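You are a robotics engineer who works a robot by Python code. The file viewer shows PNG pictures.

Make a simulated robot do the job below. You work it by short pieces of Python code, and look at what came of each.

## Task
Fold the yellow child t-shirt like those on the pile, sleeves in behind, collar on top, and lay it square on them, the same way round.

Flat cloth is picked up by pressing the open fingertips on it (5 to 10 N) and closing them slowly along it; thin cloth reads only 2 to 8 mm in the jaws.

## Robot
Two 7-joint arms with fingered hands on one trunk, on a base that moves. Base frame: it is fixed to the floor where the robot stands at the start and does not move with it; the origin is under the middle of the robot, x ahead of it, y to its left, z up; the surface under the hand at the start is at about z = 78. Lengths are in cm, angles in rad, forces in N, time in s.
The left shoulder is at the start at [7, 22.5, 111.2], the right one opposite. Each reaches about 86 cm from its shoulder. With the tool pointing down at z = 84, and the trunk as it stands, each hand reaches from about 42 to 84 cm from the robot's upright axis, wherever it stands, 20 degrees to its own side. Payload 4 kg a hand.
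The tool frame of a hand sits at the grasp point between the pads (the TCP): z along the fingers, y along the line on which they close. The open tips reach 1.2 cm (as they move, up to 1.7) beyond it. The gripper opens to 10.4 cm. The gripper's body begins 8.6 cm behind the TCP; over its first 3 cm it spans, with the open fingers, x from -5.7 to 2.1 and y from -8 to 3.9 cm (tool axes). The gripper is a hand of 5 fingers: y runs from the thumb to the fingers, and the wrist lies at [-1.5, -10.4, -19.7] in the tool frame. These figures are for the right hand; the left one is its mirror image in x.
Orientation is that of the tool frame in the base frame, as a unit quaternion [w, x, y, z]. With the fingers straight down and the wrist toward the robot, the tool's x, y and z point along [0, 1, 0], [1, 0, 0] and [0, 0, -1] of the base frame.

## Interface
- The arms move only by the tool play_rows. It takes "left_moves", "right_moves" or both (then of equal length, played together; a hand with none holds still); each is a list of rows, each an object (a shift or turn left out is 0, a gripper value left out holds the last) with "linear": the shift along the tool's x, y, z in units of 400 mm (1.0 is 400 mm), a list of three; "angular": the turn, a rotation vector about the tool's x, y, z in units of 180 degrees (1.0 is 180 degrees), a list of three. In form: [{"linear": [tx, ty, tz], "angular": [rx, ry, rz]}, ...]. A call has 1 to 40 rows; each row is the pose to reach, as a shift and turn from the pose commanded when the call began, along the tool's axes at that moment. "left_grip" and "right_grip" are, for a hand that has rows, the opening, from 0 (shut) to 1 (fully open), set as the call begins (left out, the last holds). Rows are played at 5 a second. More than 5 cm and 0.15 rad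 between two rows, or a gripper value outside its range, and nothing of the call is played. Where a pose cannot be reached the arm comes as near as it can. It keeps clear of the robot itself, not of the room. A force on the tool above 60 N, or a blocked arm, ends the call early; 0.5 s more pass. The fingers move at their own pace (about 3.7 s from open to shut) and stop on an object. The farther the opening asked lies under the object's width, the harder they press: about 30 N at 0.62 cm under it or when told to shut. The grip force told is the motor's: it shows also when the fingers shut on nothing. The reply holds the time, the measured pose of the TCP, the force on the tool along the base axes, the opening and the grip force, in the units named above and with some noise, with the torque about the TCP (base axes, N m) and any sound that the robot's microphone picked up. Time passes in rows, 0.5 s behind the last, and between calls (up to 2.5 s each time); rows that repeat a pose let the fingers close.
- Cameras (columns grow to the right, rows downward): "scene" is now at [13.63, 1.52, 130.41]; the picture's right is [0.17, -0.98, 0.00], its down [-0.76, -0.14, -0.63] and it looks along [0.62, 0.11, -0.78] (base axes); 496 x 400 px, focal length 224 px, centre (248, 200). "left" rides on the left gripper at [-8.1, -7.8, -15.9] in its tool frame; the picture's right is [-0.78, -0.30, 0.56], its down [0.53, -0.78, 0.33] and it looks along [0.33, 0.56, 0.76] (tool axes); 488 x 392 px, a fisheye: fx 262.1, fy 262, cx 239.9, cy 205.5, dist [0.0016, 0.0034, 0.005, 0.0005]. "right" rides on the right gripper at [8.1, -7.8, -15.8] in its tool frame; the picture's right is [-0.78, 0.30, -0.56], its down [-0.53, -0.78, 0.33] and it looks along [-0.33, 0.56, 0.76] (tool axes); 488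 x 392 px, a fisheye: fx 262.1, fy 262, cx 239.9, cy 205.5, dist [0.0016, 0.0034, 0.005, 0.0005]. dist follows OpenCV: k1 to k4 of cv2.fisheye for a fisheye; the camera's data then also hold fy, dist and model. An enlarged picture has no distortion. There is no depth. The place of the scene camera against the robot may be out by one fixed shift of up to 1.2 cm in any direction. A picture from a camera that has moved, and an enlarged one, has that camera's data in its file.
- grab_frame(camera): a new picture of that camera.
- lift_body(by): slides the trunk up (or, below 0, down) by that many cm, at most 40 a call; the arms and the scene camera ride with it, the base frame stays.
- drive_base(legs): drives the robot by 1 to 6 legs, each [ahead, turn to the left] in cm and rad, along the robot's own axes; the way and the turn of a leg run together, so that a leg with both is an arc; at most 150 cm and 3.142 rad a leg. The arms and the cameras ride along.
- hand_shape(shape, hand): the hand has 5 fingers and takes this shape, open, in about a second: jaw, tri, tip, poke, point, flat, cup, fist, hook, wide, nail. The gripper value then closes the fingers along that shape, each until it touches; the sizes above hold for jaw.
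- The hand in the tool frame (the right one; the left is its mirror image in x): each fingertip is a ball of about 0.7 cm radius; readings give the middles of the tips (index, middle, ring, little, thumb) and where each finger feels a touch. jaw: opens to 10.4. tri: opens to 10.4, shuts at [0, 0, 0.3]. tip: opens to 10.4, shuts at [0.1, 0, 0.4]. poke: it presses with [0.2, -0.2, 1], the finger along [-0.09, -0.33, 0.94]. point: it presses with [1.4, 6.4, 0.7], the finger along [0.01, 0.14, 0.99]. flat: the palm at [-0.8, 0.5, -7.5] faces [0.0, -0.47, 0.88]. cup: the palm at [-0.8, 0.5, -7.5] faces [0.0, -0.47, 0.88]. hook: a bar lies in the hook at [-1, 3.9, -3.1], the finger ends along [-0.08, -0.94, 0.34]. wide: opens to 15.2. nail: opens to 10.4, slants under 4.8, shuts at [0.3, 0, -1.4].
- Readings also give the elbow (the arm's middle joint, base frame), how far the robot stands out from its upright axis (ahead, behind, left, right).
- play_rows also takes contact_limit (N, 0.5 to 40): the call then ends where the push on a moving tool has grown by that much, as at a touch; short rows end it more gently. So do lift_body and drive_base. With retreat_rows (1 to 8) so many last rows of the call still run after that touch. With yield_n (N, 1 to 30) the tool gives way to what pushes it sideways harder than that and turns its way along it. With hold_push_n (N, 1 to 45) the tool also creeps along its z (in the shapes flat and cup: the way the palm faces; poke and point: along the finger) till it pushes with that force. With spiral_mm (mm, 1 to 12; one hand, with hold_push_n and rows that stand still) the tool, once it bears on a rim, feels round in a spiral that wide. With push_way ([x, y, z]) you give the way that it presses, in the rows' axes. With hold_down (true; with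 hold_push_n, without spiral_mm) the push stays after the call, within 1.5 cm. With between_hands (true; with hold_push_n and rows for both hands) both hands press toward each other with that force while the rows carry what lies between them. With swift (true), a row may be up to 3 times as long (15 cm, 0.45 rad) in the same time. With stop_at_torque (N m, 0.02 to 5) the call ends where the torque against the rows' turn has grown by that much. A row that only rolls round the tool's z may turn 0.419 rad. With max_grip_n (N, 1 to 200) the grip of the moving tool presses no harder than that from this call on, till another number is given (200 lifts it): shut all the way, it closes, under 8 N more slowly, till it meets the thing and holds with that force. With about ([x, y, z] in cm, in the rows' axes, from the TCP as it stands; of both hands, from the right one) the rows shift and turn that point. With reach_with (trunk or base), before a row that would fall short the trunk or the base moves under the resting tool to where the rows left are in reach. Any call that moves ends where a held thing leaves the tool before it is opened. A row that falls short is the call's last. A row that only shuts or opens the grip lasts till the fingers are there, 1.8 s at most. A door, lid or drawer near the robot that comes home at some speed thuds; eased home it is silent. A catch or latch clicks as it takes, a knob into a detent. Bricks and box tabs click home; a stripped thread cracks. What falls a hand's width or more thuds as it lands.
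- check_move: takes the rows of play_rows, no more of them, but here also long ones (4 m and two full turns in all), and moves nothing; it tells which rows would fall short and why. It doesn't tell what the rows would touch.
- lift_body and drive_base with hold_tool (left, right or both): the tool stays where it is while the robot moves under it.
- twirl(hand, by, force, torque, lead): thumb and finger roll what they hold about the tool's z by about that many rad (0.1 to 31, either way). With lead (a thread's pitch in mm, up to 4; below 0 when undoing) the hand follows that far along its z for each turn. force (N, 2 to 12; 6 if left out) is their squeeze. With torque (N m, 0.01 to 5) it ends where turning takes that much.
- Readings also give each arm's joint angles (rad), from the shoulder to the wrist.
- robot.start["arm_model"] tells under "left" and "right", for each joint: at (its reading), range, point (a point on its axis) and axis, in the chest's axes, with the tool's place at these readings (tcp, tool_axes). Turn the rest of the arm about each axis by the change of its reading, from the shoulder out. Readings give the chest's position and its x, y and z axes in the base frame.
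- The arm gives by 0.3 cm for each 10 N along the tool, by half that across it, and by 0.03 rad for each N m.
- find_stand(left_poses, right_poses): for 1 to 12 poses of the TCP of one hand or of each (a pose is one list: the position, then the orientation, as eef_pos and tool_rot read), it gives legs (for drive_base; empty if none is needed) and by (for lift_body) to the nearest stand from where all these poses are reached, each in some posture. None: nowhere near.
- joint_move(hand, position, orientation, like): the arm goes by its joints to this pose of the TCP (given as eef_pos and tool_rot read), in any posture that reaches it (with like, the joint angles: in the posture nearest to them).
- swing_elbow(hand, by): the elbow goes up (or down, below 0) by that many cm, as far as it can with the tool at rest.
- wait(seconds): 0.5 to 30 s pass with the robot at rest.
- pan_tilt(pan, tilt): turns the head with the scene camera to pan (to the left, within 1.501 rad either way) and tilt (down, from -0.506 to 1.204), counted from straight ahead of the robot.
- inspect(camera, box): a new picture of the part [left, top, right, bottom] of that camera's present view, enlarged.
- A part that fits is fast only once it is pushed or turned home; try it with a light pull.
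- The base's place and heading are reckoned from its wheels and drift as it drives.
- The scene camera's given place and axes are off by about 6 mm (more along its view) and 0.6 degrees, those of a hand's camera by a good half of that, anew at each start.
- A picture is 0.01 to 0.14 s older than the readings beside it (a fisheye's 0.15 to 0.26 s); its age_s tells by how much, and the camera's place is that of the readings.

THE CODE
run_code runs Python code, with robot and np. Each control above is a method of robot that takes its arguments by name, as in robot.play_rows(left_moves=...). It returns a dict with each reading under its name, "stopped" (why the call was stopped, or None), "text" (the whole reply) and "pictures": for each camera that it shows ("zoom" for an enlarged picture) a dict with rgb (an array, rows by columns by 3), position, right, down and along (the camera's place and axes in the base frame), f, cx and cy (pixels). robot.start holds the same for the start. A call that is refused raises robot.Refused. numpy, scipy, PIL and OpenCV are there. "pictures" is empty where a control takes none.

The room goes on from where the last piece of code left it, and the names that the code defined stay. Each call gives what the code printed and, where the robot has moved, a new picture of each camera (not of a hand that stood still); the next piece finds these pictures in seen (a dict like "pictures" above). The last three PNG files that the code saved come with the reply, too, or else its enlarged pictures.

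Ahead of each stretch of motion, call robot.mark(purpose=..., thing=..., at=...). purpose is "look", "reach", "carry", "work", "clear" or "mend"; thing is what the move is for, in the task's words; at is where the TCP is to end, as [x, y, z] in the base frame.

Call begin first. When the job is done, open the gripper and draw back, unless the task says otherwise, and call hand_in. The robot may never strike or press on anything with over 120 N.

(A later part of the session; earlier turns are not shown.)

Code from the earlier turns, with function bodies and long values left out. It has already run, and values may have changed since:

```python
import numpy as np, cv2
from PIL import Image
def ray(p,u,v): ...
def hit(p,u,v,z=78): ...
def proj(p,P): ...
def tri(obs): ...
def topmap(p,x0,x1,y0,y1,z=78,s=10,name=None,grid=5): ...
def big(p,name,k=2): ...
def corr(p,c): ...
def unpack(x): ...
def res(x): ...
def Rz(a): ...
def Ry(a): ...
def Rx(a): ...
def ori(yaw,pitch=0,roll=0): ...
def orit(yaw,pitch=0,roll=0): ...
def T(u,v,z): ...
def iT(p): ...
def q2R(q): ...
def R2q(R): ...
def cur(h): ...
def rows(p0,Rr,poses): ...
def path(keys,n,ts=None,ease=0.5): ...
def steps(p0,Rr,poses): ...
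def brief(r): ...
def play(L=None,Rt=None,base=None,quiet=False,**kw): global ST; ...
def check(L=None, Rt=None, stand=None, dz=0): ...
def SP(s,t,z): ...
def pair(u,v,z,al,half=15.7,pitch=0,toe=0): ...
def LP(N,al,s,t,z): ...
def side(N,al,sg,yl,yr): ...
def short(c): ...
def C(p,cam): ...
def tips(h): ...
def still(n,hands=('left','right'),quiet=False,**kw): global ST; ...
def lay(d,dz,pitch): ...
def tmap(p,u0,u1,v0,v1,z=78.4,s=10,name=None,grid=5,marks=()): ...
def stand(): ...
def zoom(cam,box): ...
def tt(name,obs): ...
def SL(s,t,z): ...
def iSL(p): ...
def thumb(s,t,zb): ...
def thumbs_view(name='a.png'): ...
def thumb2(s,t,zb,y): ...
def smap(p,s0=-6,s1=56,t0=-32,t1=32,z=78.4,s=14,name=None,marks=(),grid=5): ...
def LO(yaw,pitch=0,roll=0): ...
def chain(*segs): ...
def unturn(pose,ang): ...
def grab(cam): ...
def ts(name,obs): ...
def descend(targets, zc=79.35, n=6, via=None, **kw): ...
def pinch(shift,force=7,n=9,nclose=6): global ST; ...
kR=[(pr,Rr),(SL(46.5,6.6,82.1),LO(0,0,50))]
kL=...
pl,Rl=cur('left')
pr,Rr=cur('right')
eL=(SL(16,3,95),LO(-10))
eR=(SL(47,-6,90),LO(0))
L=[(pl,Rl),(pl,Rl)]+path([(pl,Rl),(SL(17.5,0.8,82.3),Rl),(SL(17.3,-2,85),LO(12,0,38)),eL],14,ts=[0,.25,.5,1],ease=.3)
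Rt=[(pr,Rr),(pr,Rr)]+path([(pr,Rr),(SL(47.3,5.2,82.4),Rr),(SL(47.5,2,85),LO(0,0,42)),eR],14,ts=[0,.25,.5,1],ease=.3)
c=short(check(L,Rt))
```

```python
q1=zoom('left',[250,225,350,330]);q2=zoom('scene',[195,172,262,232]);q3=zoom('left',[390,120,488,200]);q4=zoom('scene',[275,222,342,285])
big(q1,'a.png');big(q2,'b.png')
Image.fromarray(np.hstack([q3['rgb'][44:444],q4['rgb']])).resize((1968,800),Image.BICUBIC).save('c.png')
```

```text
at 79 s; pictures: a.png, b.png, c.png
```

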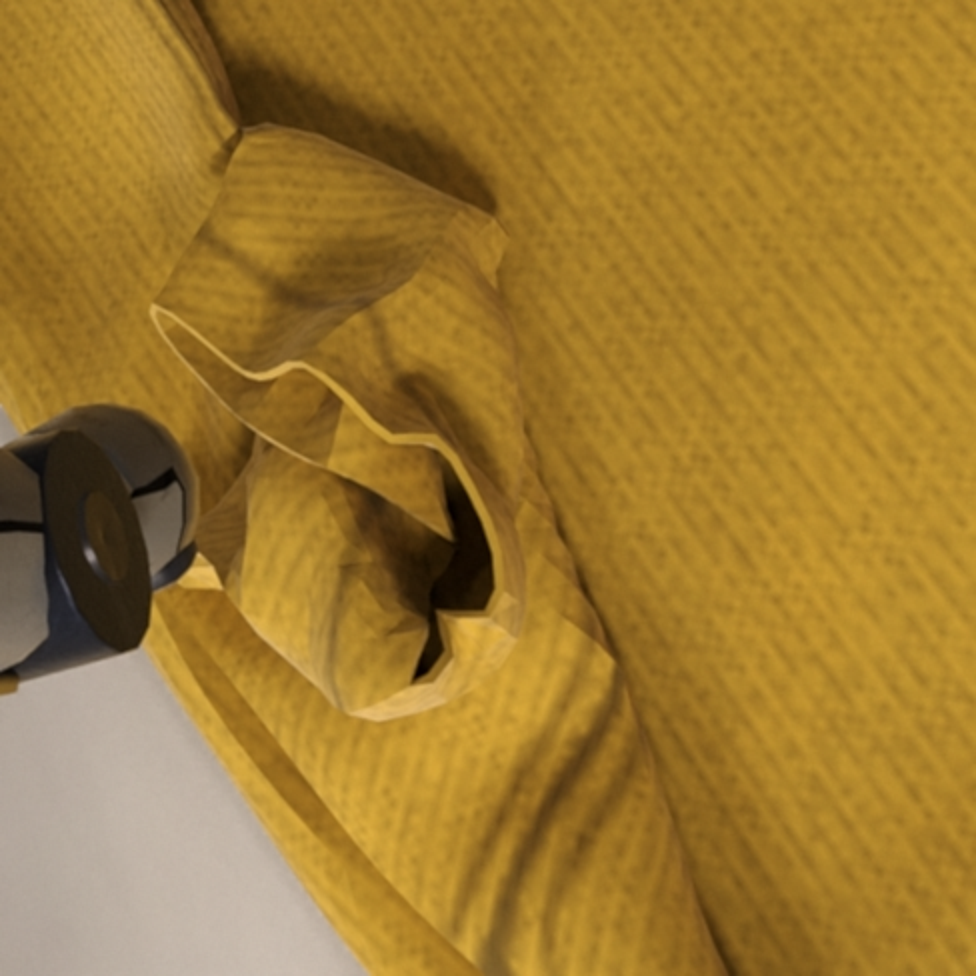

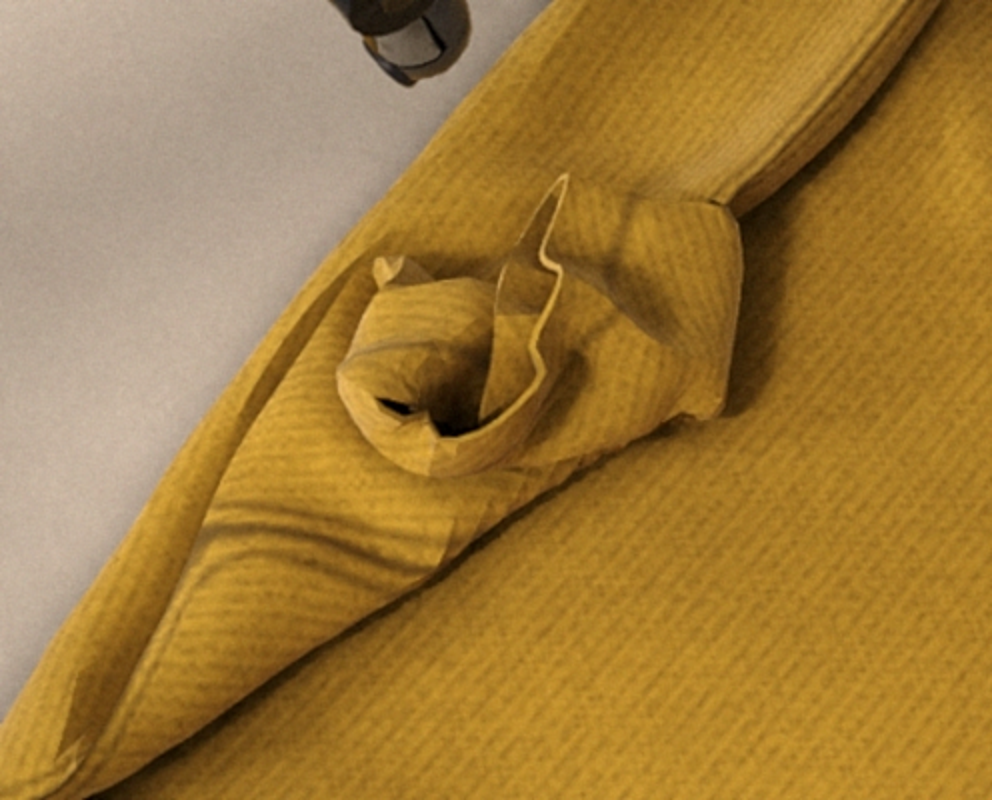

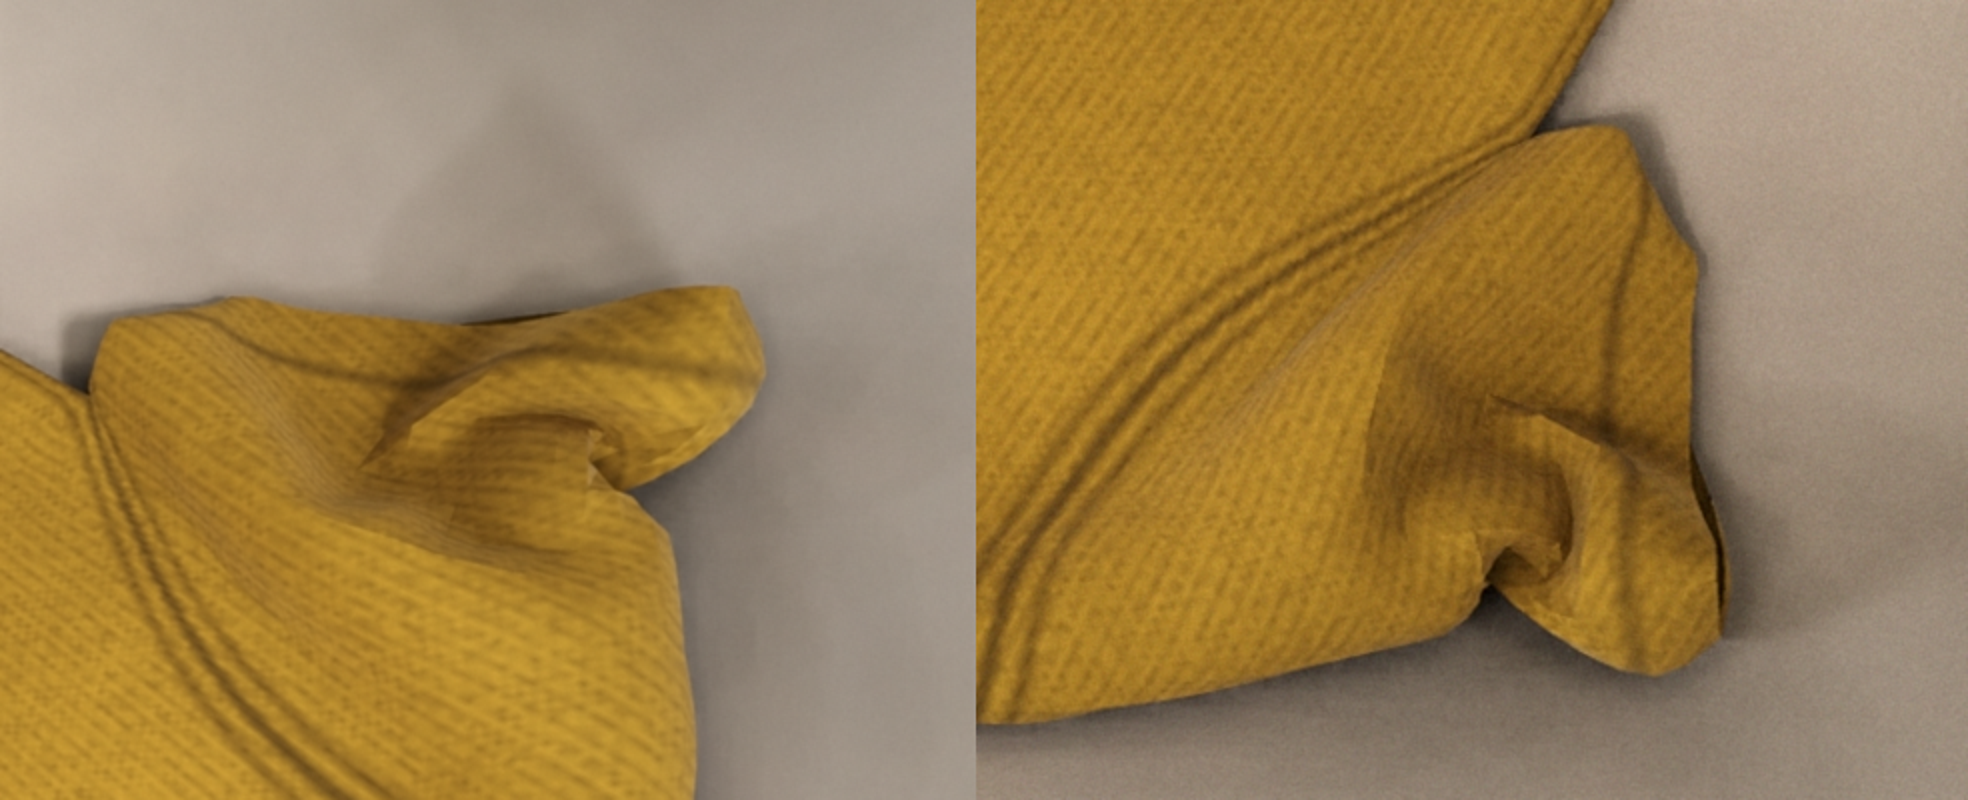

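```python
ts('cuff bottom corner',[(q1,153/2,308/2),(q2,565/2,175/2)])
ts('rim a',[(q1,395/2,438/2),(q2,535/2,345/2)])
ts('rim b',[(q1,495/2,608/2),(q2,447/2,437/2)])
ts('rim c',[(q1,440/2,614/2),(q2,425/2,415/2)])
ts('rim end',[(q1,413/2,683/2),(q2,378/2,401/2)])
ts('top corner?',[(q1,340/2,708/2),(q2,338/2,372/2)])
ts('kink',[(q1,185/2,585/2),(q2,378/2,262/2)])
ts('pit',[(q1,240/2,127/2),(q2,730/2,205/2)])
ts('knee',[(q1,505/2,237/2),(q2,720/2,415/2)])
w1=zoom('right',[30,170,130,270]);w2=zoom('scene',[248,115,315,170]);w3=zoom('left',[175,130,245,200])
big(w1,'a.png');big(w2,'b.png');big(w3,'c.png')
```

```text
cuff bottom corner [19.77   6.142 82.567] [0.09 0.09]
rim a [15.667  3.776 83.444] [0.13 0.13]
rim b [13.179  3.924 83.337] [0.15 0.15]
rim c [13.642  4.809 82.744] [0.11 0.11]
rim end [12.979  5.336 83.574] [0.15 0.15]
top corner? [13.392  6.65  82.938] [0.12 0.12]
kink [16.229  8.067 82.166] [0.11 0.11]
pit [22.     3.763 80.983] [0.11 0.11]
knee [18.237  1.462 79.919] [0.18 0.18]
at 79 s; pictures: a.png, b.png, c.png
```

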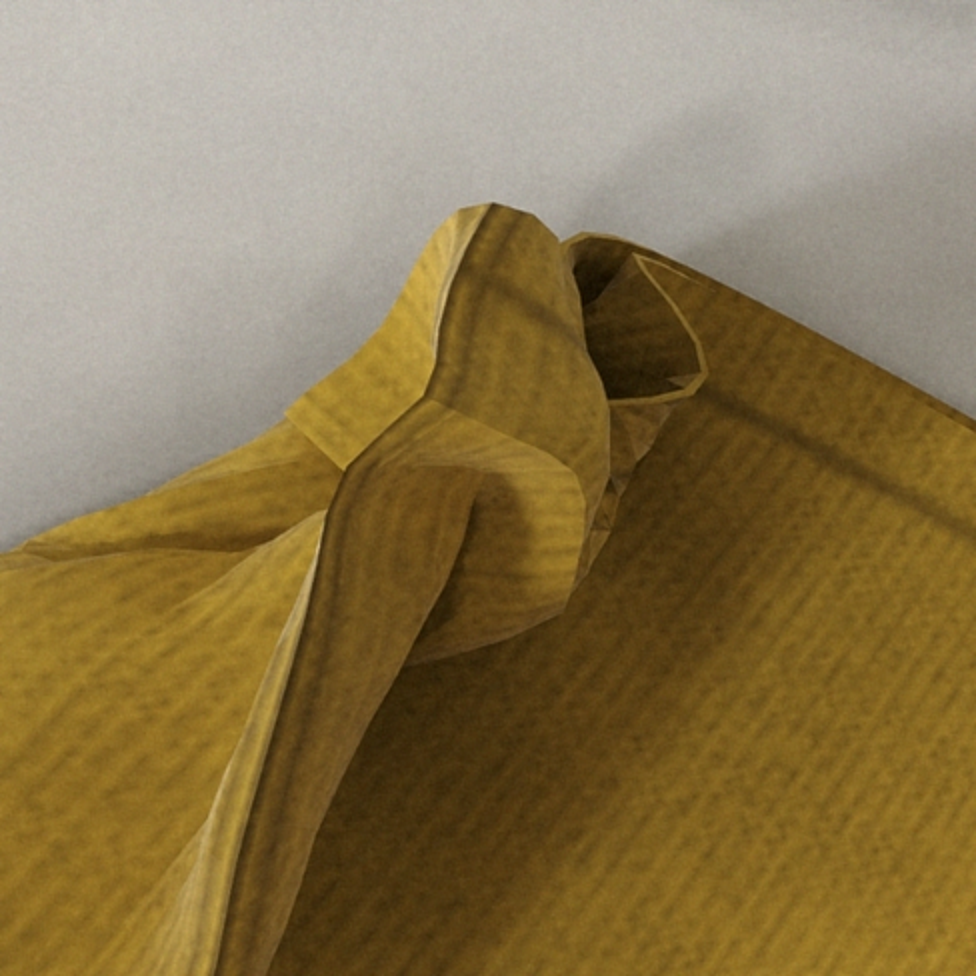

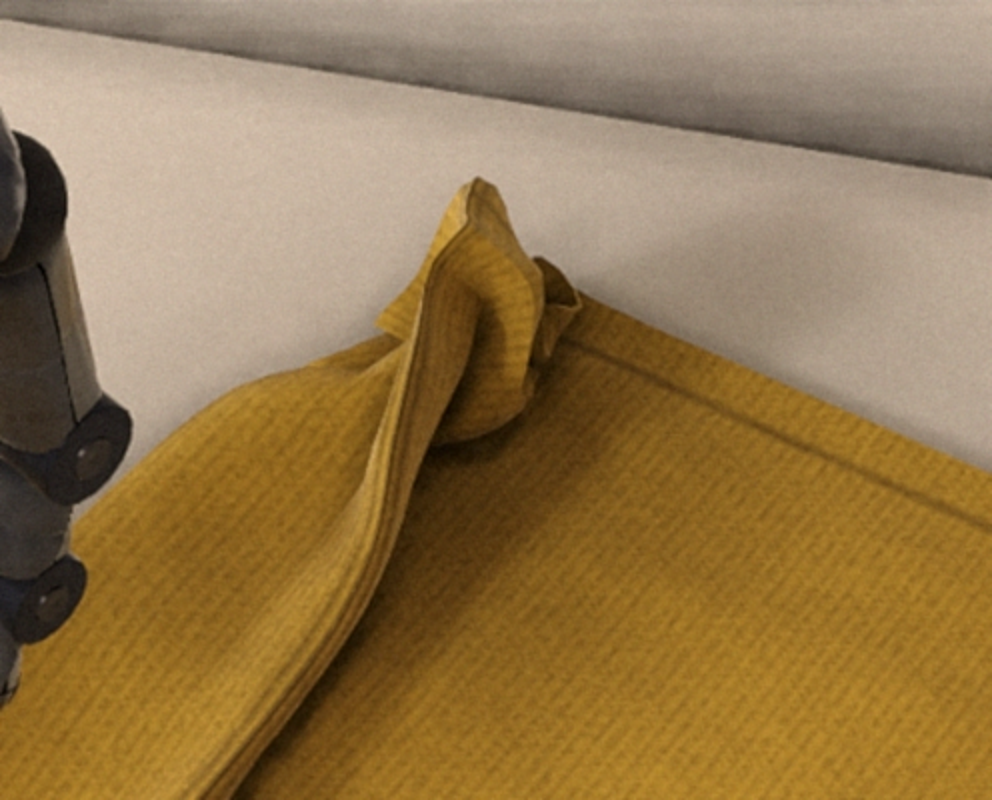

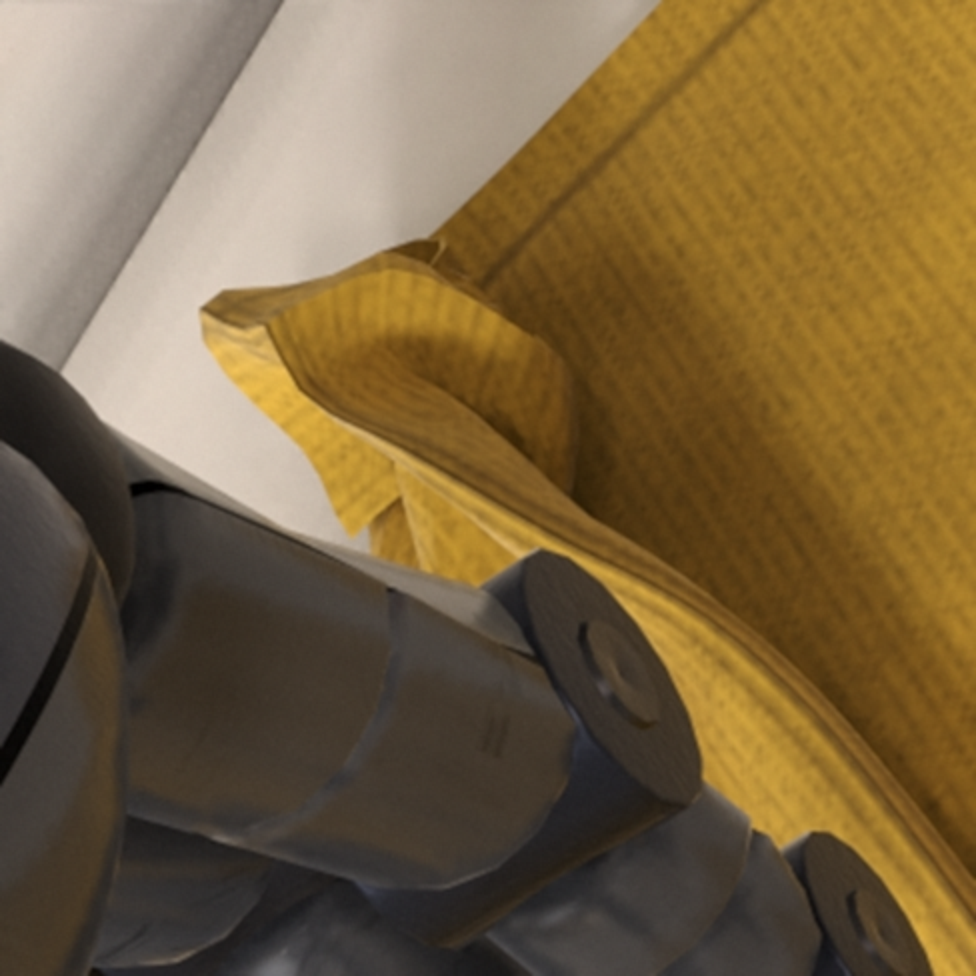

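```python
ts('tip',[(w1,492/2,203/2),(w2,478/2,178/2),(w3,203/2,308/2)])
ts('tip w1w3',[(w1,492/2,203/2),(w3,203/2,308/2)])
ts('kink',[(w1,425/2,397/2),(w2,468/2,222/2),(w3,268/2,328/2)])
ts('outer',[(w1,285/2,415/2),(w2,376/2,322/2),(w3,350/2,535/2)])
ts('hem curl',[(w1,697/2,390/2),(w2,580/2,308/2)])
ts('seam',[(w1,322/2,520/2),(w2,425/2,290/2),(w3,300/2,390/2)])
```

```text
tip [48.06   8.175 82.181] [0.11 0.11 0.21]
tip w1w3 [48.119  8.17  82.041] [0.15 0.15]
kink [45.263  7.029 83.226] [0.09 0.14 0.18]
outer [45.156  8.835 79.794] [0.07 0.11 0.17]
hem curl [47.826  5.222 80.25 ] [0.06 0.06]
seam [43.607  7.004 82.972] [0.09 0.23 0.21]
at 79 s; pictures: none, as the robot has not moved
```

```python
gLp=(SL(13.8,5.2,83.0),LO(-90));gRp=(SL(47.2,7.8,82.2),LO(95))
uL=[(SL(13.5,8,90),LO(-90)),(SL(13.6,16,92.5),LO(-90)),(SL(13.9,23,89.5),LO(-90,8)),(SL(14.2,26.8,85),LO(-90,18))]
uR=[(SL(48.3,9,84.3),LO(92)),(SL(48.8,12,84.8),LO(90)),(SL(49,15,83.8),LO(90)),(SL(49,16.8,82.6),LO(90))]
fL=[(SL(13.8,21,90.5),LO(-88,8)),(SL(13.6,11.7,93.3),LO(-80,-5)),(SL(13.6,2,90),LO(-70,-15)),(SL(13.6,-3.8,80.8),LO(-62,-25))]
fR=[(SL(49,14.5,84),LO(90,5)),(SL(49,11.3,84.8),LO(90,18)),(SL(49,7.8,83.4),LO(90,35)),(SL(49,5.6,80.9),LO(90,48))]
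pl,Rl=cur('left');pr,Rr=cur('right')
L=path([(pl,Rl),(gLp[0]+[0,0,5],gLp[1]),gLp],17,ts=[0,.72,1],ease=.4);Rt=path([(pr,Rr),(gRp[0]+[0,0,5],gRp[1]),gRp],17,ts=[0,.72,1],ease=.4)
print(steps(pl,Rl,L),steps(pr,Rr,Rt))
c=check(L+uL+fL,Rt+uR+fR);print(c['text'])
```

```text
(np.float64(1.0304967595918129), 0.1363883774174573) (np.float64(1.6488907780583213), 0.16225160266273855)
left hand would fall short: row 20, 21, 22 (row 20: joint 6 at its end (1 is at the shoulder); short by 2.0 cm and 0.035 rad; another posture of the arm reaches the last pose; with reach_with the robot looks for a place from which the rows are in reach)
left fingertips at the last pose, as now bent (base frame): [[61.7, -4.7, 79.2], [63.3, -5.0, 79.2], [65.0, -5.4, 79.6], [66.3, -6.4, 80.5], [63.1, 0.2, 81.7]]
right fingertips at the last pose, as now bent (base frame): [[97.1, -14.5, 82.4], [98.5, -15.6, 82.4], [99.6, -16.8, 82.7], [100.4, -18.3, 83.6], [95.5, -17.6, 78.8]]
at 79 s; pictures: scene
```

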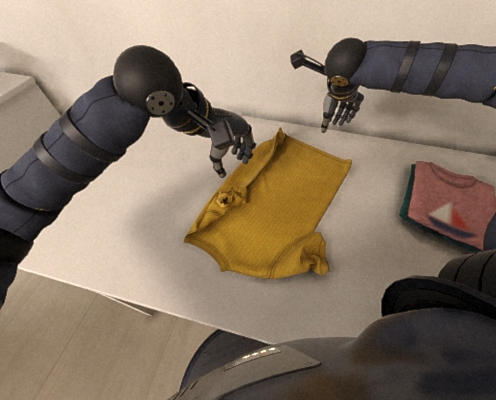

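```python
uL=[(SL(13.5,8,90),LO(-85)),(SL(13.6,16,92.5),LO(-78,-5)),(SL(13.9,23,89.5),LO(-72,-8)),(SL(14.2,26.8,85),LO(-70,-10))]
fL=[(SL(13.8,21,90.5),LO(-70,-10)),(SL(13.6,11.7,93.3),LO(-68,-12)),(SL(13.6,2,90),LO(-65,-18)),(SL(13.6,-3.8,80.8),LO(-62,-25))]
L=path([(pl,Rl),(gLp[0]+[0,0,5],gLp[1]),gLp],20,ts=[0,.75,1],ease=.3);Rt=path([(pr,Rr),(gRp[0]+[0,0,5],gRp[1]),gRp],20,ts=[0,.75,1],ease=.3)
print(steps(pl,Rl,L),steps(pr,Rr,Rt))
c=check(L+uL+fL,Rt+uR+fR);print(short(c))
robot.mark(purpose='mend',thing='crumpled left sleeve and hem corner of the yellow t-shirt',at=gLp[0].tolist())
if 'every row' in c['text']:
    r=play(L,Rt,left_grip=0.36,right_grip=0.32)
    def pads(name='a.png'):
        a=zoom('left',[190,190,330,320]);b=zoom('right',[150,190,290,320])
        Image.fromarray(np.hstack([a['rgb'],b['rgb']])).resize((1464,732),Image.BICUBIC).save(name)
    pads()
```

```text
(np.float64(0.9716062422943708), 0.10657805869715704) (np.float64(1.350114581658402), 0.12678837566465373)
every row is in reach
stopped: None
left pos [68.24, 4.58, 82.89] table [63.791 24.666 82.89 ] F [-0.9, 0.8, 2.4] w 3.86 gf 0.1 elbow [51.5, 31.1, 98.3]
right pos [96.32, -13.56, 82.2] table [95.995 15.697 82.2  ] F [-0.8, 1.7, -0.4] w 3.48 gf 0.1 elbow [65.5, -38.1, 108.4]
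base [23.06, -2.28, 0.333] chest [23.34, -2.08, 111.13]
  | left_fingertips: [[-0.64, 2.51, 0.43], [1.18, 2.66, 0.39], [2.77, 2.58, 0.05], [4.22, 2.81, -1.2], [0.0, -2.6, 0.35]]
  | right_fingertips: [[0.6, 2.43, 0.38], [-1.09, 2.33, 0.45], [-2.87, 2.36, -0.03], [-4.26, 2.66, -1.2], [0.01, -2.47, 0.27]]
  | left joints allow a turn about the tool's z of: [1.745, -4.014]
  | right joints allow a turn about the tool's z of: [2.793, -0.698]
at 84 s; pictures: scene, right, left, a.png
```

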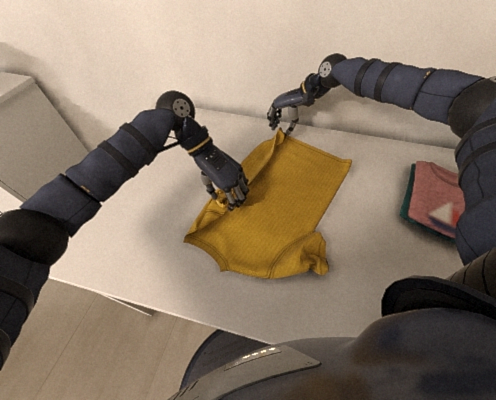

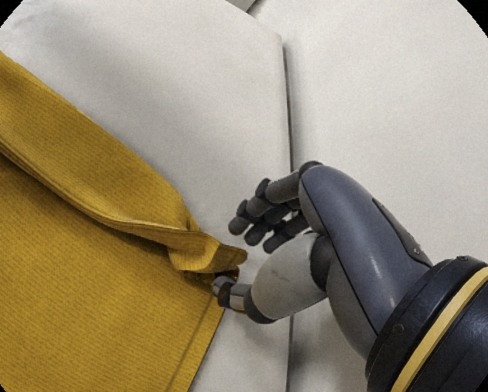

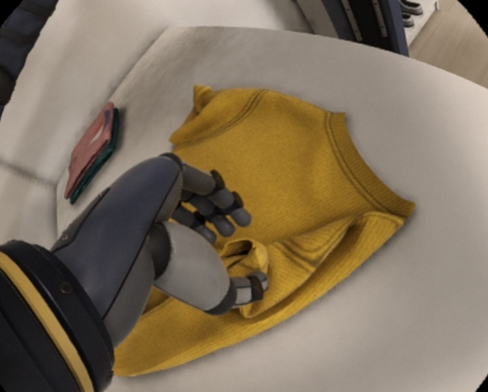

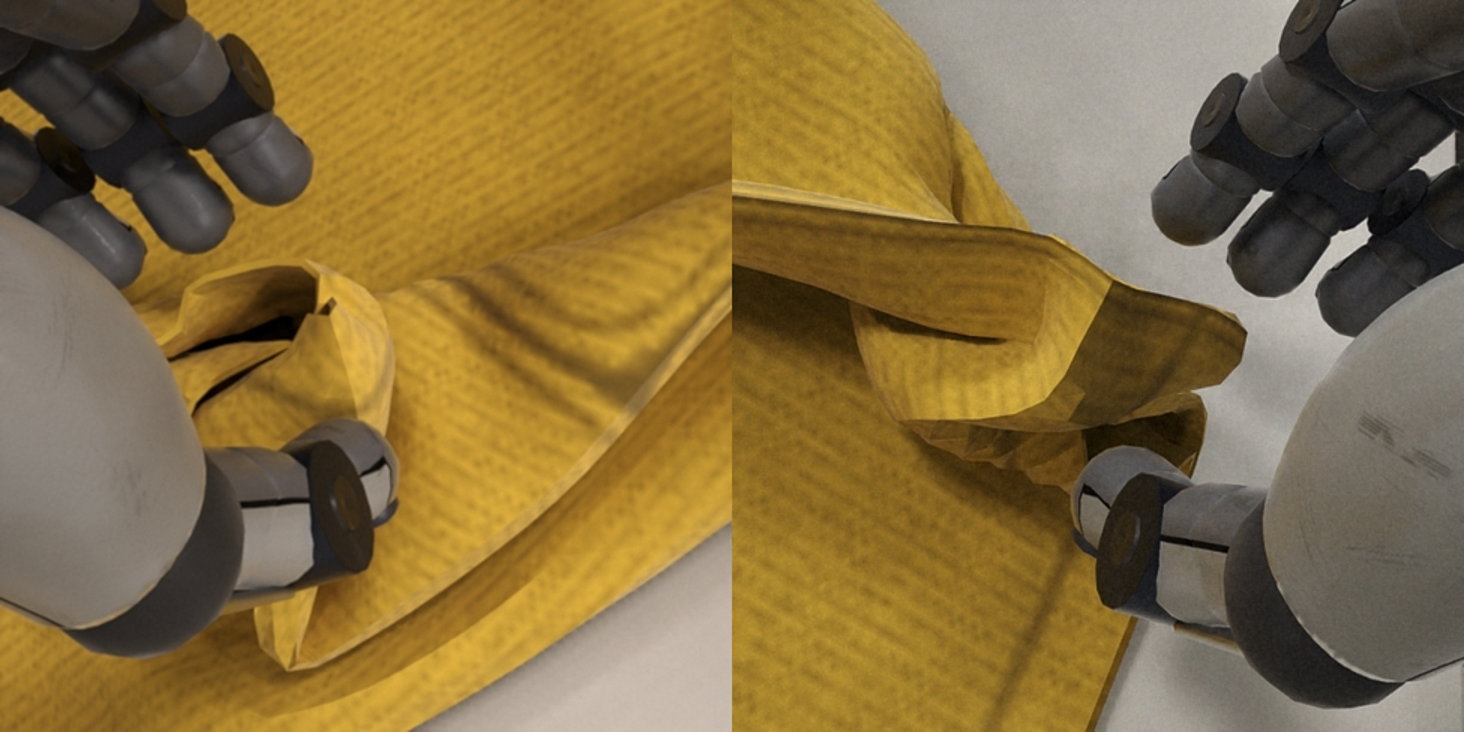

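```python
L=path([cur('left'),(SL(14.0,5.2,82.7),LO(-90))],2)
Rt=path([cur('right'),(SL(47.1,7.8,81.95),LO(95))],2)
L+=[L[-1]]*5;Rt+=[Rt[-1]]*5
r=play(L,Rt,left_grip=0,right_grip=0);pads()
```

```text
stopped: None
left pos [68.36, 4.47, 82.77] table [63.938 24.596 82.77 ] F [-1.6, -0.5, 2.7] w 0.0 gf 0.1 elbow [51.7, 30.7, 98.4]
right pos [96.28, -13.56, 81.91] table [95.957 15.685 81.91 ] F [-0.3, 1.7, -0.3] w 0.0 gf 21.1 elbow [65.5, -38.0, 108.3]
base [23.06, -2.28, 0.333] chest [23.34, -2.08, 111.13]
  | left_mean force: [-1.7, -0.35, 2.53]
  | left_fingertips: [[-0.6, 0.47, 0.48], [1.1, 0.21, 0.52], [2.8, -0.01, -0.03], [4.23, 0.22, -1.19], [0.02, -0.86, 0.42]]
  | right_mean force: [-0.33, 1.75, -0.24]
  | right_fingertips: [[0.62, 0.4, 0.4], [-1.1, 0.29, 0.55], [-2.78, 0.0, 0.11], [-4.31, 0.27, -1.17], [0.0, -0.96, 0.49]]
  | left joints allow a turn about the tool's z of: [1.745, -4.014]
  | right joints allow a turn about the tool's z of: [2.793, -0.698]
at 86 s; pictures: scene, right, left, a.png
```

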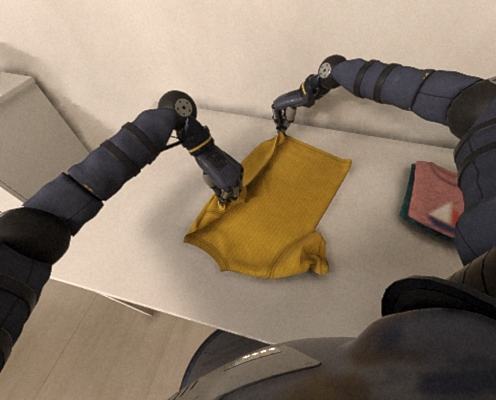

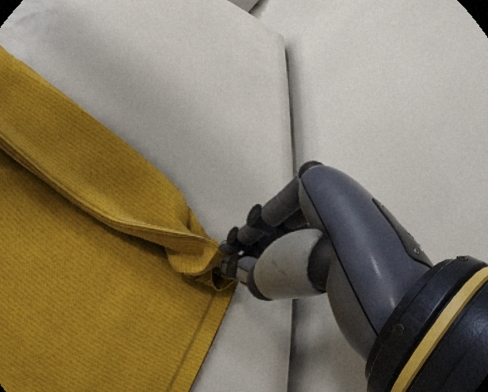

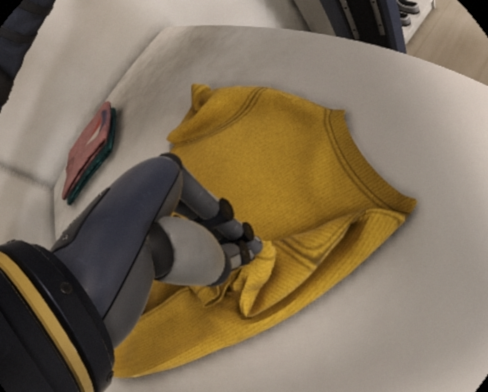

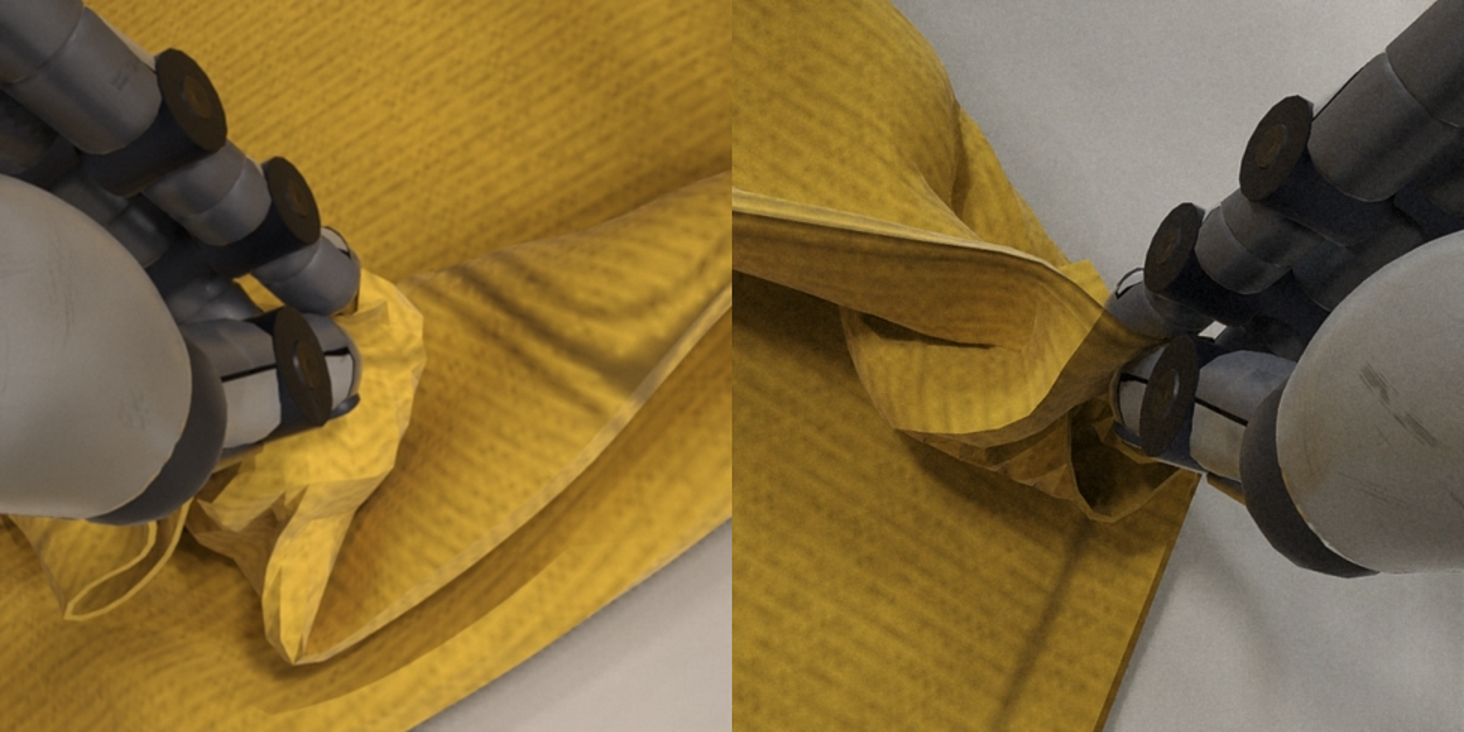

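```python
pl,Rl=cur('left');pr,Rr=cur('right')
L=[(pl,Rl)]+path([(pl,Rl)]+uL,15,ts=[0,.27,.55,.8,1]);Rt=[(pr,Rr)]+path([(pr,Rr)]+uR,15,ts=[0,.27,.55,.8,1])
c=short(check(L,Rt));print(c,steps(pl,Rl,L))
robot.mark(purpose='mend',thing='pull the left sleeve and hem of the yellow t-shirt straight',at=uL[-1][0].tolist())
if 'every row' in c:
    r=play(L,Rt)
    sc=zoom('scene',[135,110,365,295]);big(sc,'b.png');smap(sc,name='a.png',z=78.5)
```

```text
every row is in reach (np.float64(2.755369715360326), 0.044635092129717856)
stopped: None
left pos [81.55, 21.54, 84.92] table [71.455 44.816 84.92 ] F [-0.8, -1.6, 3.2] w 0.0 gf 3.0 elbow [54.1, 30.3, 106.3]
right pos [103.26, -7.49, 82.61] table [100.816  23.556  82.61 ] F [-0.5, 1.6, -1.3] w 0.0 gf 30.1 elbow [69.5, -27.7, 107.5]
base [23.06, -2.28, 0.333] chest [23.35, -2.09, 111.2]
  | left_fingertips: [[-0.85, 0.33, 0.55], [1.21, 0.4, 0.4], [2.78, 0.39, -0.04], [4.19, 0.72, -1.25], [0.21, -0.25, 0.08]]
  | right_fingertips: [[0.56, 0.32, 0.36], [-1.09, -0.02, 0.38], [-2.78, 0.0, 0.11], [-4.31, 0.27, -1.17], [0.07, -0.7, 0.28]]
  | left joints allow a turn about the tool's z of: [0.0, -3.84]
  | right joints allow a turn about the tool's z of: [1.92, -0.175]
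at 90 s; pictures: scene, right, left, b.png, a.png
```

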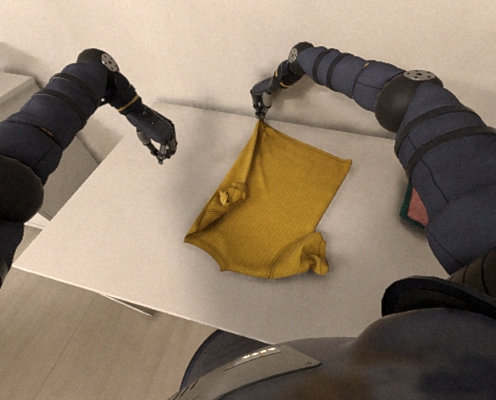

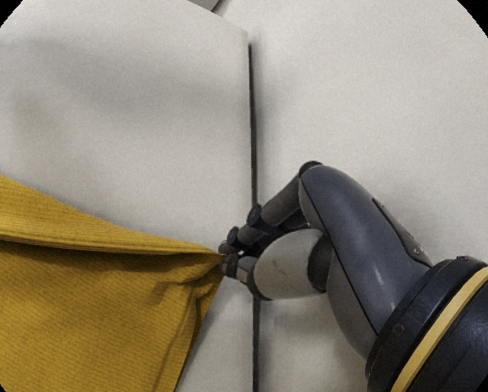

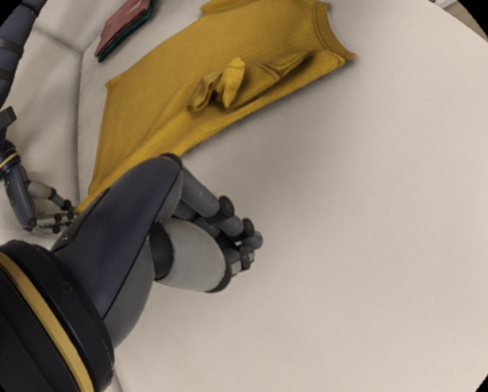

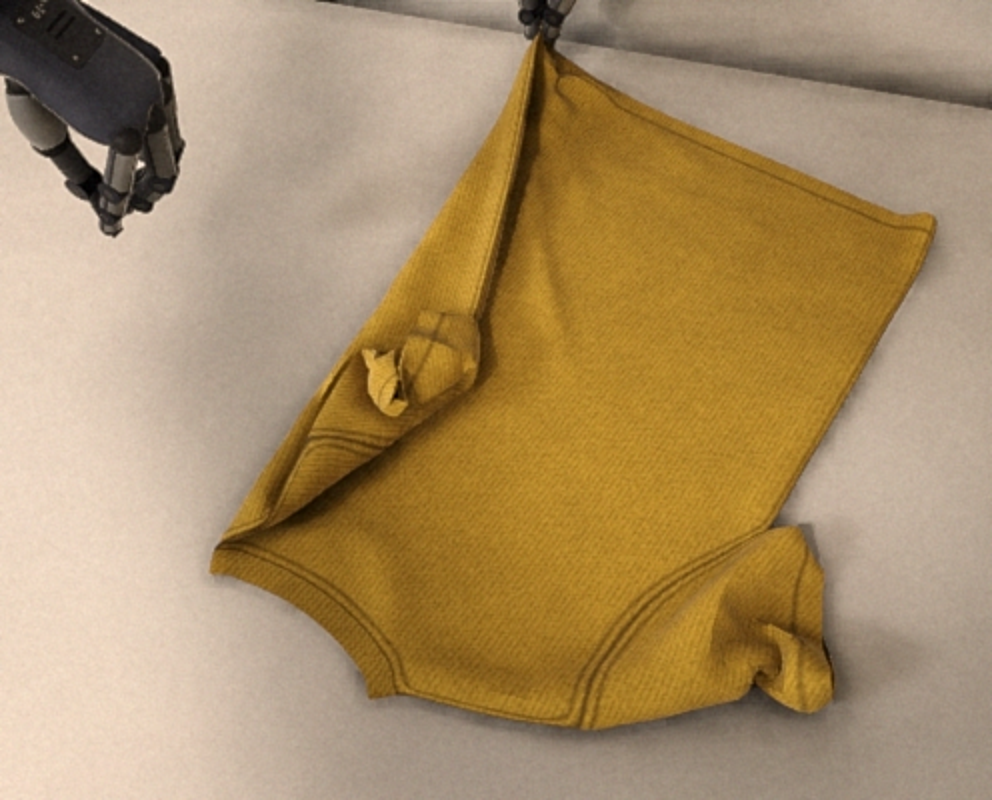

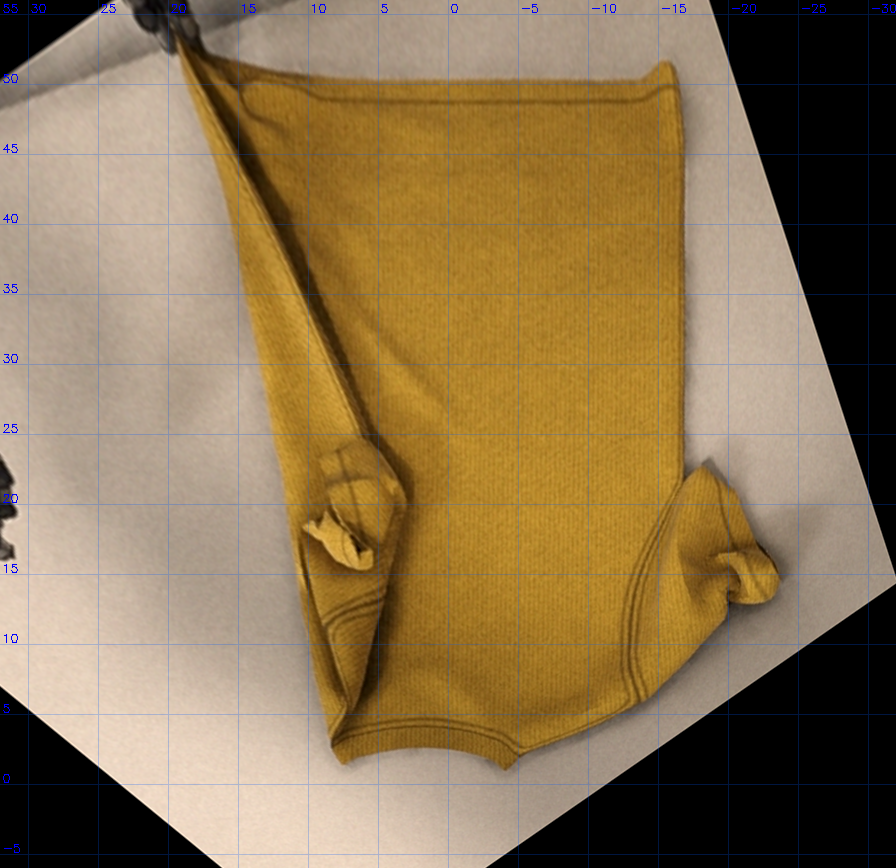

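```python
q1=zoom('left',[180,45,260,120]);q2=zoom('scene',[195,168,262,228]);q3=zoom('right',[0,150,70,260])
big(q1,'a.png');big(q2,'b.png')
```

```text
at 90 s; pictures: a.png, b.png
```

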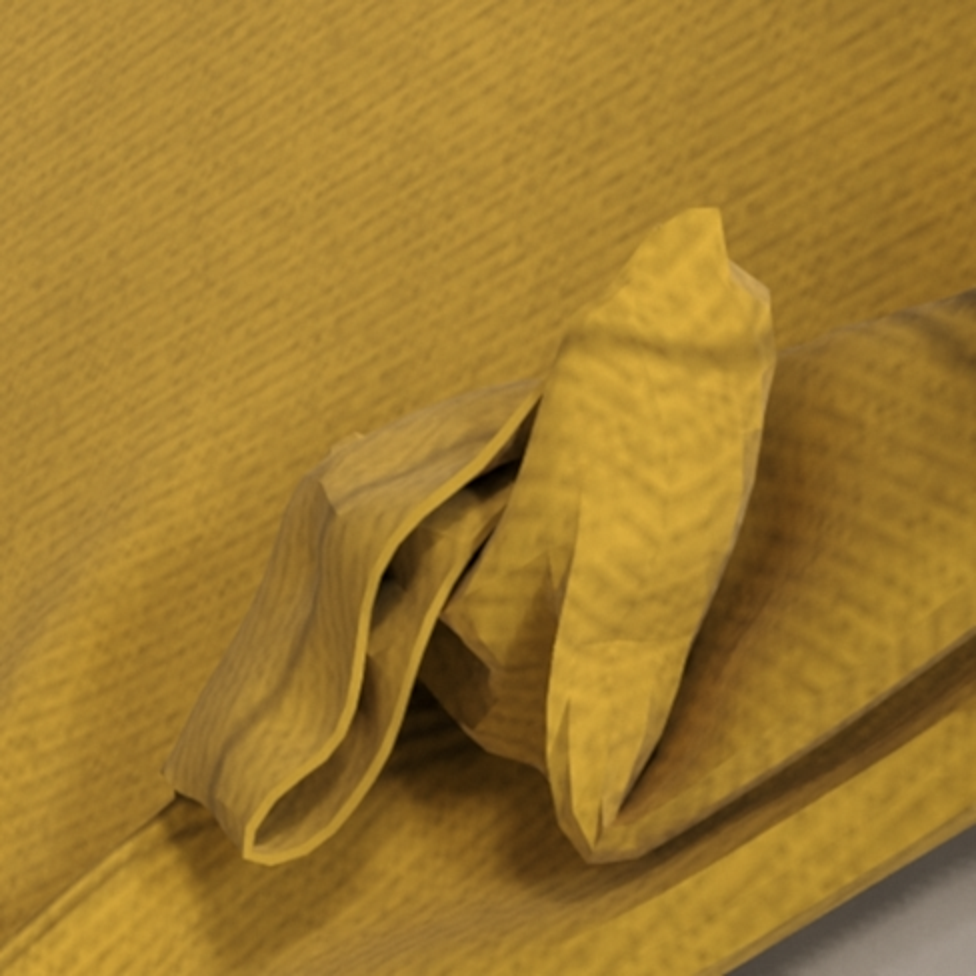

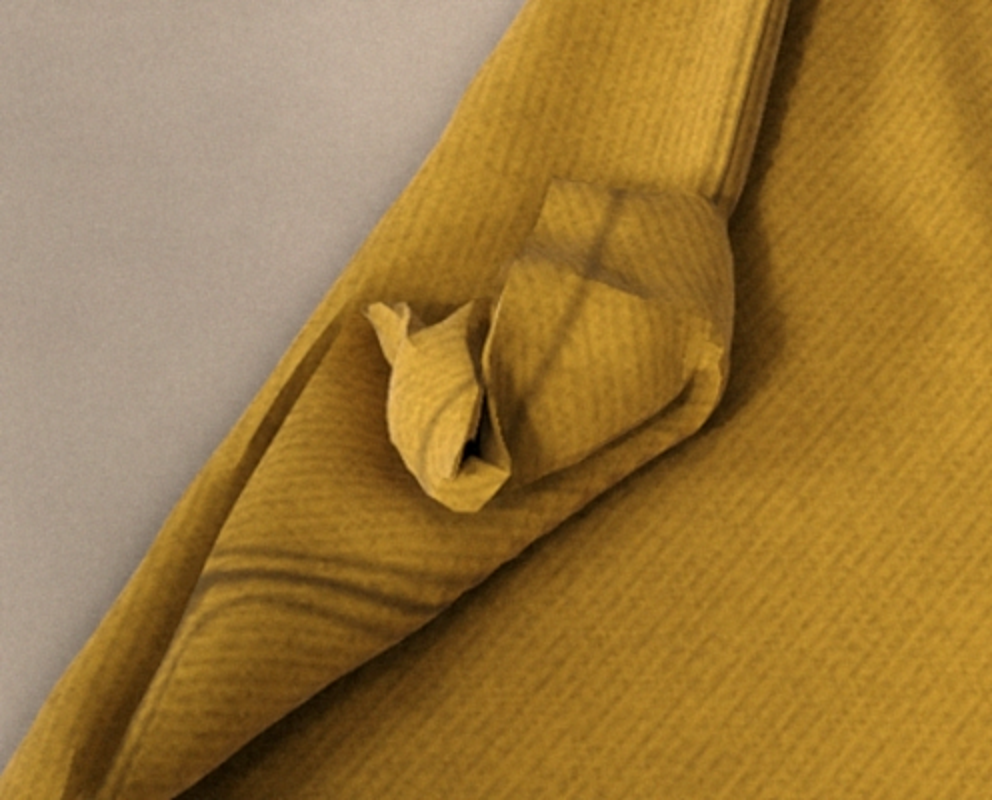

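```python
ts('kink',[(q1,595/2,860/2),(q2,367/2,310/2)])
ts('rim tip',[(q1,715/2,210/2),(q2,452/2,477/2)])
ts('corner',[(q1,770/2,300/2),(q2,467/2,512/2)])
ts('stitch near',[(q1,770/2,362/2),(q2,423/2,480/2)])
ts('stitch far',[(q1,570/2,335/2),(q2,472/2,385/2)])
ts('bottom corner',[(q1,255/2,860/2),(q2,552/2,180/2)])
ts('far bump',[(q1,445/2,615/2),(q2,472/2,302/2)])
```

```text
kink [17.334  9.494 79.761] [0.17 0.17]
rim tip [13.857  4.408 82.169] [0.21 0.21]
corner [13.994  4.329 80.796] [0.27 0.27]
stitch near [13.995  5.368 81.002] [0.27 0.27]
stitch far [15.605  5.254 82.435] [0.21 0.21]
bottom corner [21.675  8.005 80.557] [0.22 0.22]
far bump [17.894  7.004 81.471] [0.05 0.05]
at 90 s; pictures: none, as the robot has not moved
```

```python
pl,Rl=cur('left')
g=(SL(14.75,5.35,81.15),LO(-38))
L=path([(pl,Rl),(SL(14.5,14,87.5),LO(-52)),(g[0]+[0,0,4],g[1]),g],14,ts=[0,.38,.72,1],ease=.4)
c=short(check(L,None));print(c,steps(pl,Rl,L))
robot.mark(purpose='mend',thing='cuff corner of the yellow t-shirt',at=g[0].tolist())
if 'every row' in c:
    r=play(L,None,left_grip=0.31)
    big(zoom('left',[190,190,330,320]),'a.png')
```

```text
every row is in reach (np.float64(2.8926780421172973), 0.07497832115497403)
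stopped: None
left pos [69.09, 4.19, 81.11] table [64.718 24.546 81.11 ] F [-0.3, -0.2, 1.5] w 3.05 gf 0.0 elbow [47.5, 37.8, 97.0]
right pos [103.26, -7.48, 82.63] table [100.813  23.565  82.63 ] F [-0.4, 1.2, -1.6] w 0.0 gf 29.8 elbow [69.4, -27.7, 107.5]
base [23.06, -2.28, 0.333] chest [23.34, -2.08, 111.22]
  | left_fingertips: [[-0.62, 2.3, 0.4], [1.09, 2.37, 0.41], [2.88, 2.3, 0.03], [4.29, 2.54, -1.26], [-0.04, -2.39, 0.3]]
  | right_fingertips: [[0.56, 0.32, 0.36], [-1.09, -0.02, 0.38], [-2.78, 0.0, 0.11], [-4.31, 0.27, -1.17], [0.07, -0.7, 0.28]]
  | left joints allow a turn about the tool's z of: [2.618, -1.92]
at 94 s; pictures: scene, left, a.png
```

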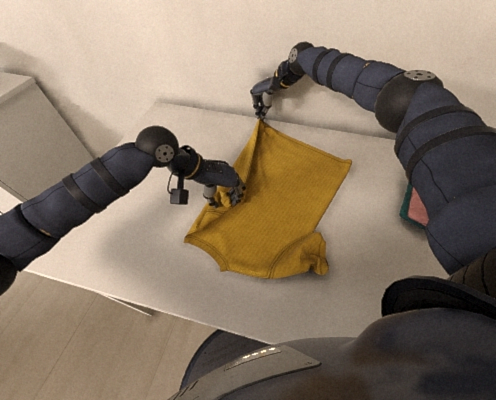

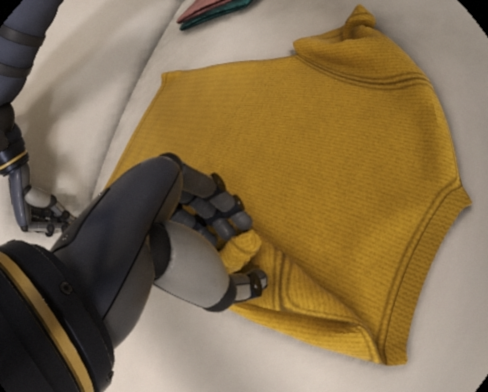

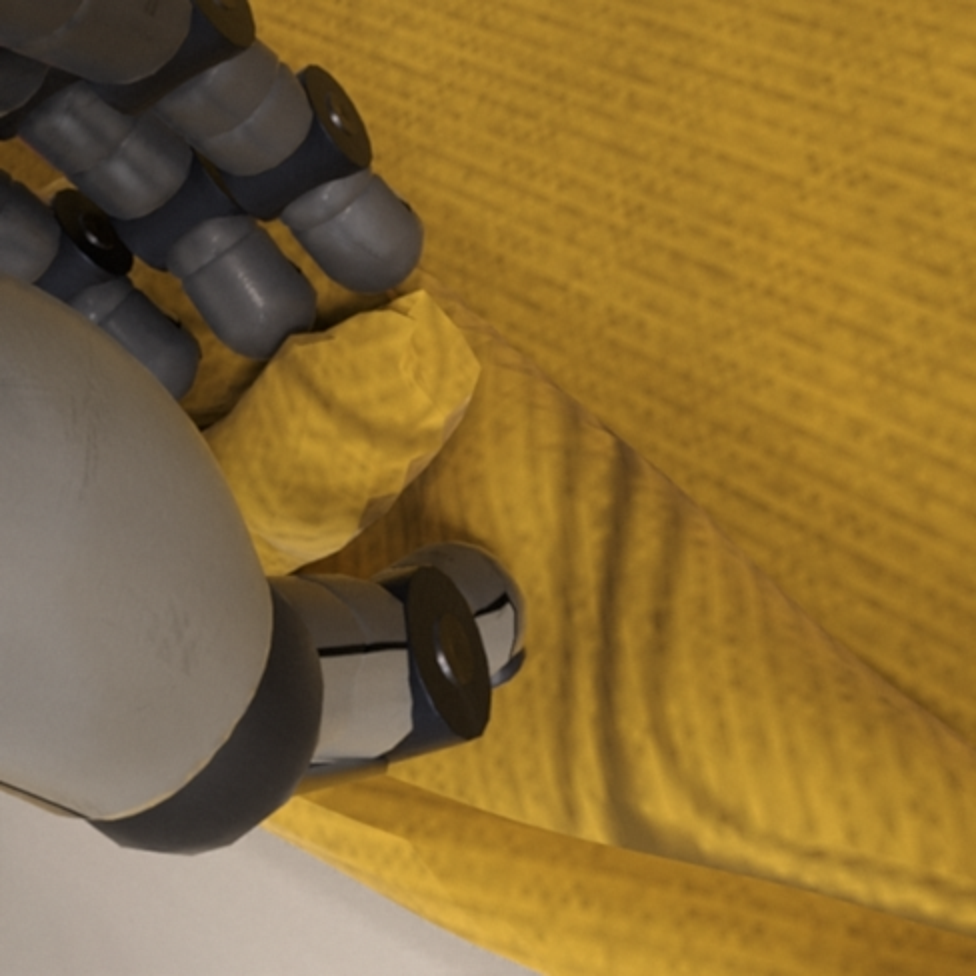

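```python
r=still(8,hands=('left',),left_grip=0)
big(zoom('left',[190,190,330,320]),'a.png')
```

```text
stopped: None
left pos [69.09, 4.18, 81.1] table [64.721 24.537 81.1  ] F [0.0, -0.2, 1.5] w 0.0 gf 30.0 elbow [47.5, 37.8, 97.0]
right pos [103.26, -7.47, 82.63] table [100.81   23.575  82.63 ] F [-0.4, 1.1, -1.7] w 0.0 gf 29.0 elbow [69.5, -27.7, 107.5]
base [23.06, -2.28, 0.333] chest [23.34, -2.08, 111.22]
  | left_mean force: [-0.18, -0.15, 1.56]
  | left_fingertips: [[-0.74, 0.51, 0.51], [0.79, 0.2, 0.45], [2.79, -0.08, -0.05], [4.31, 0.17, -1.13], [-0.04, -0.66, 0.33]]
  | right_mean force: [-0.37, 1.14, -1.62]
  | right_fingertips: [[0.56, 0.32, 0.36], [-1.09, -0.02, 0.38], [-2.78, 0.0, 0.11], [-4.31, 0.27, -1.17], [0.07, -0.7, 0.28]]
  | left joints allow a turn about the tool's z of: [2.618, -1.92]
at 97 s; pictures: scene, left, a.png
```

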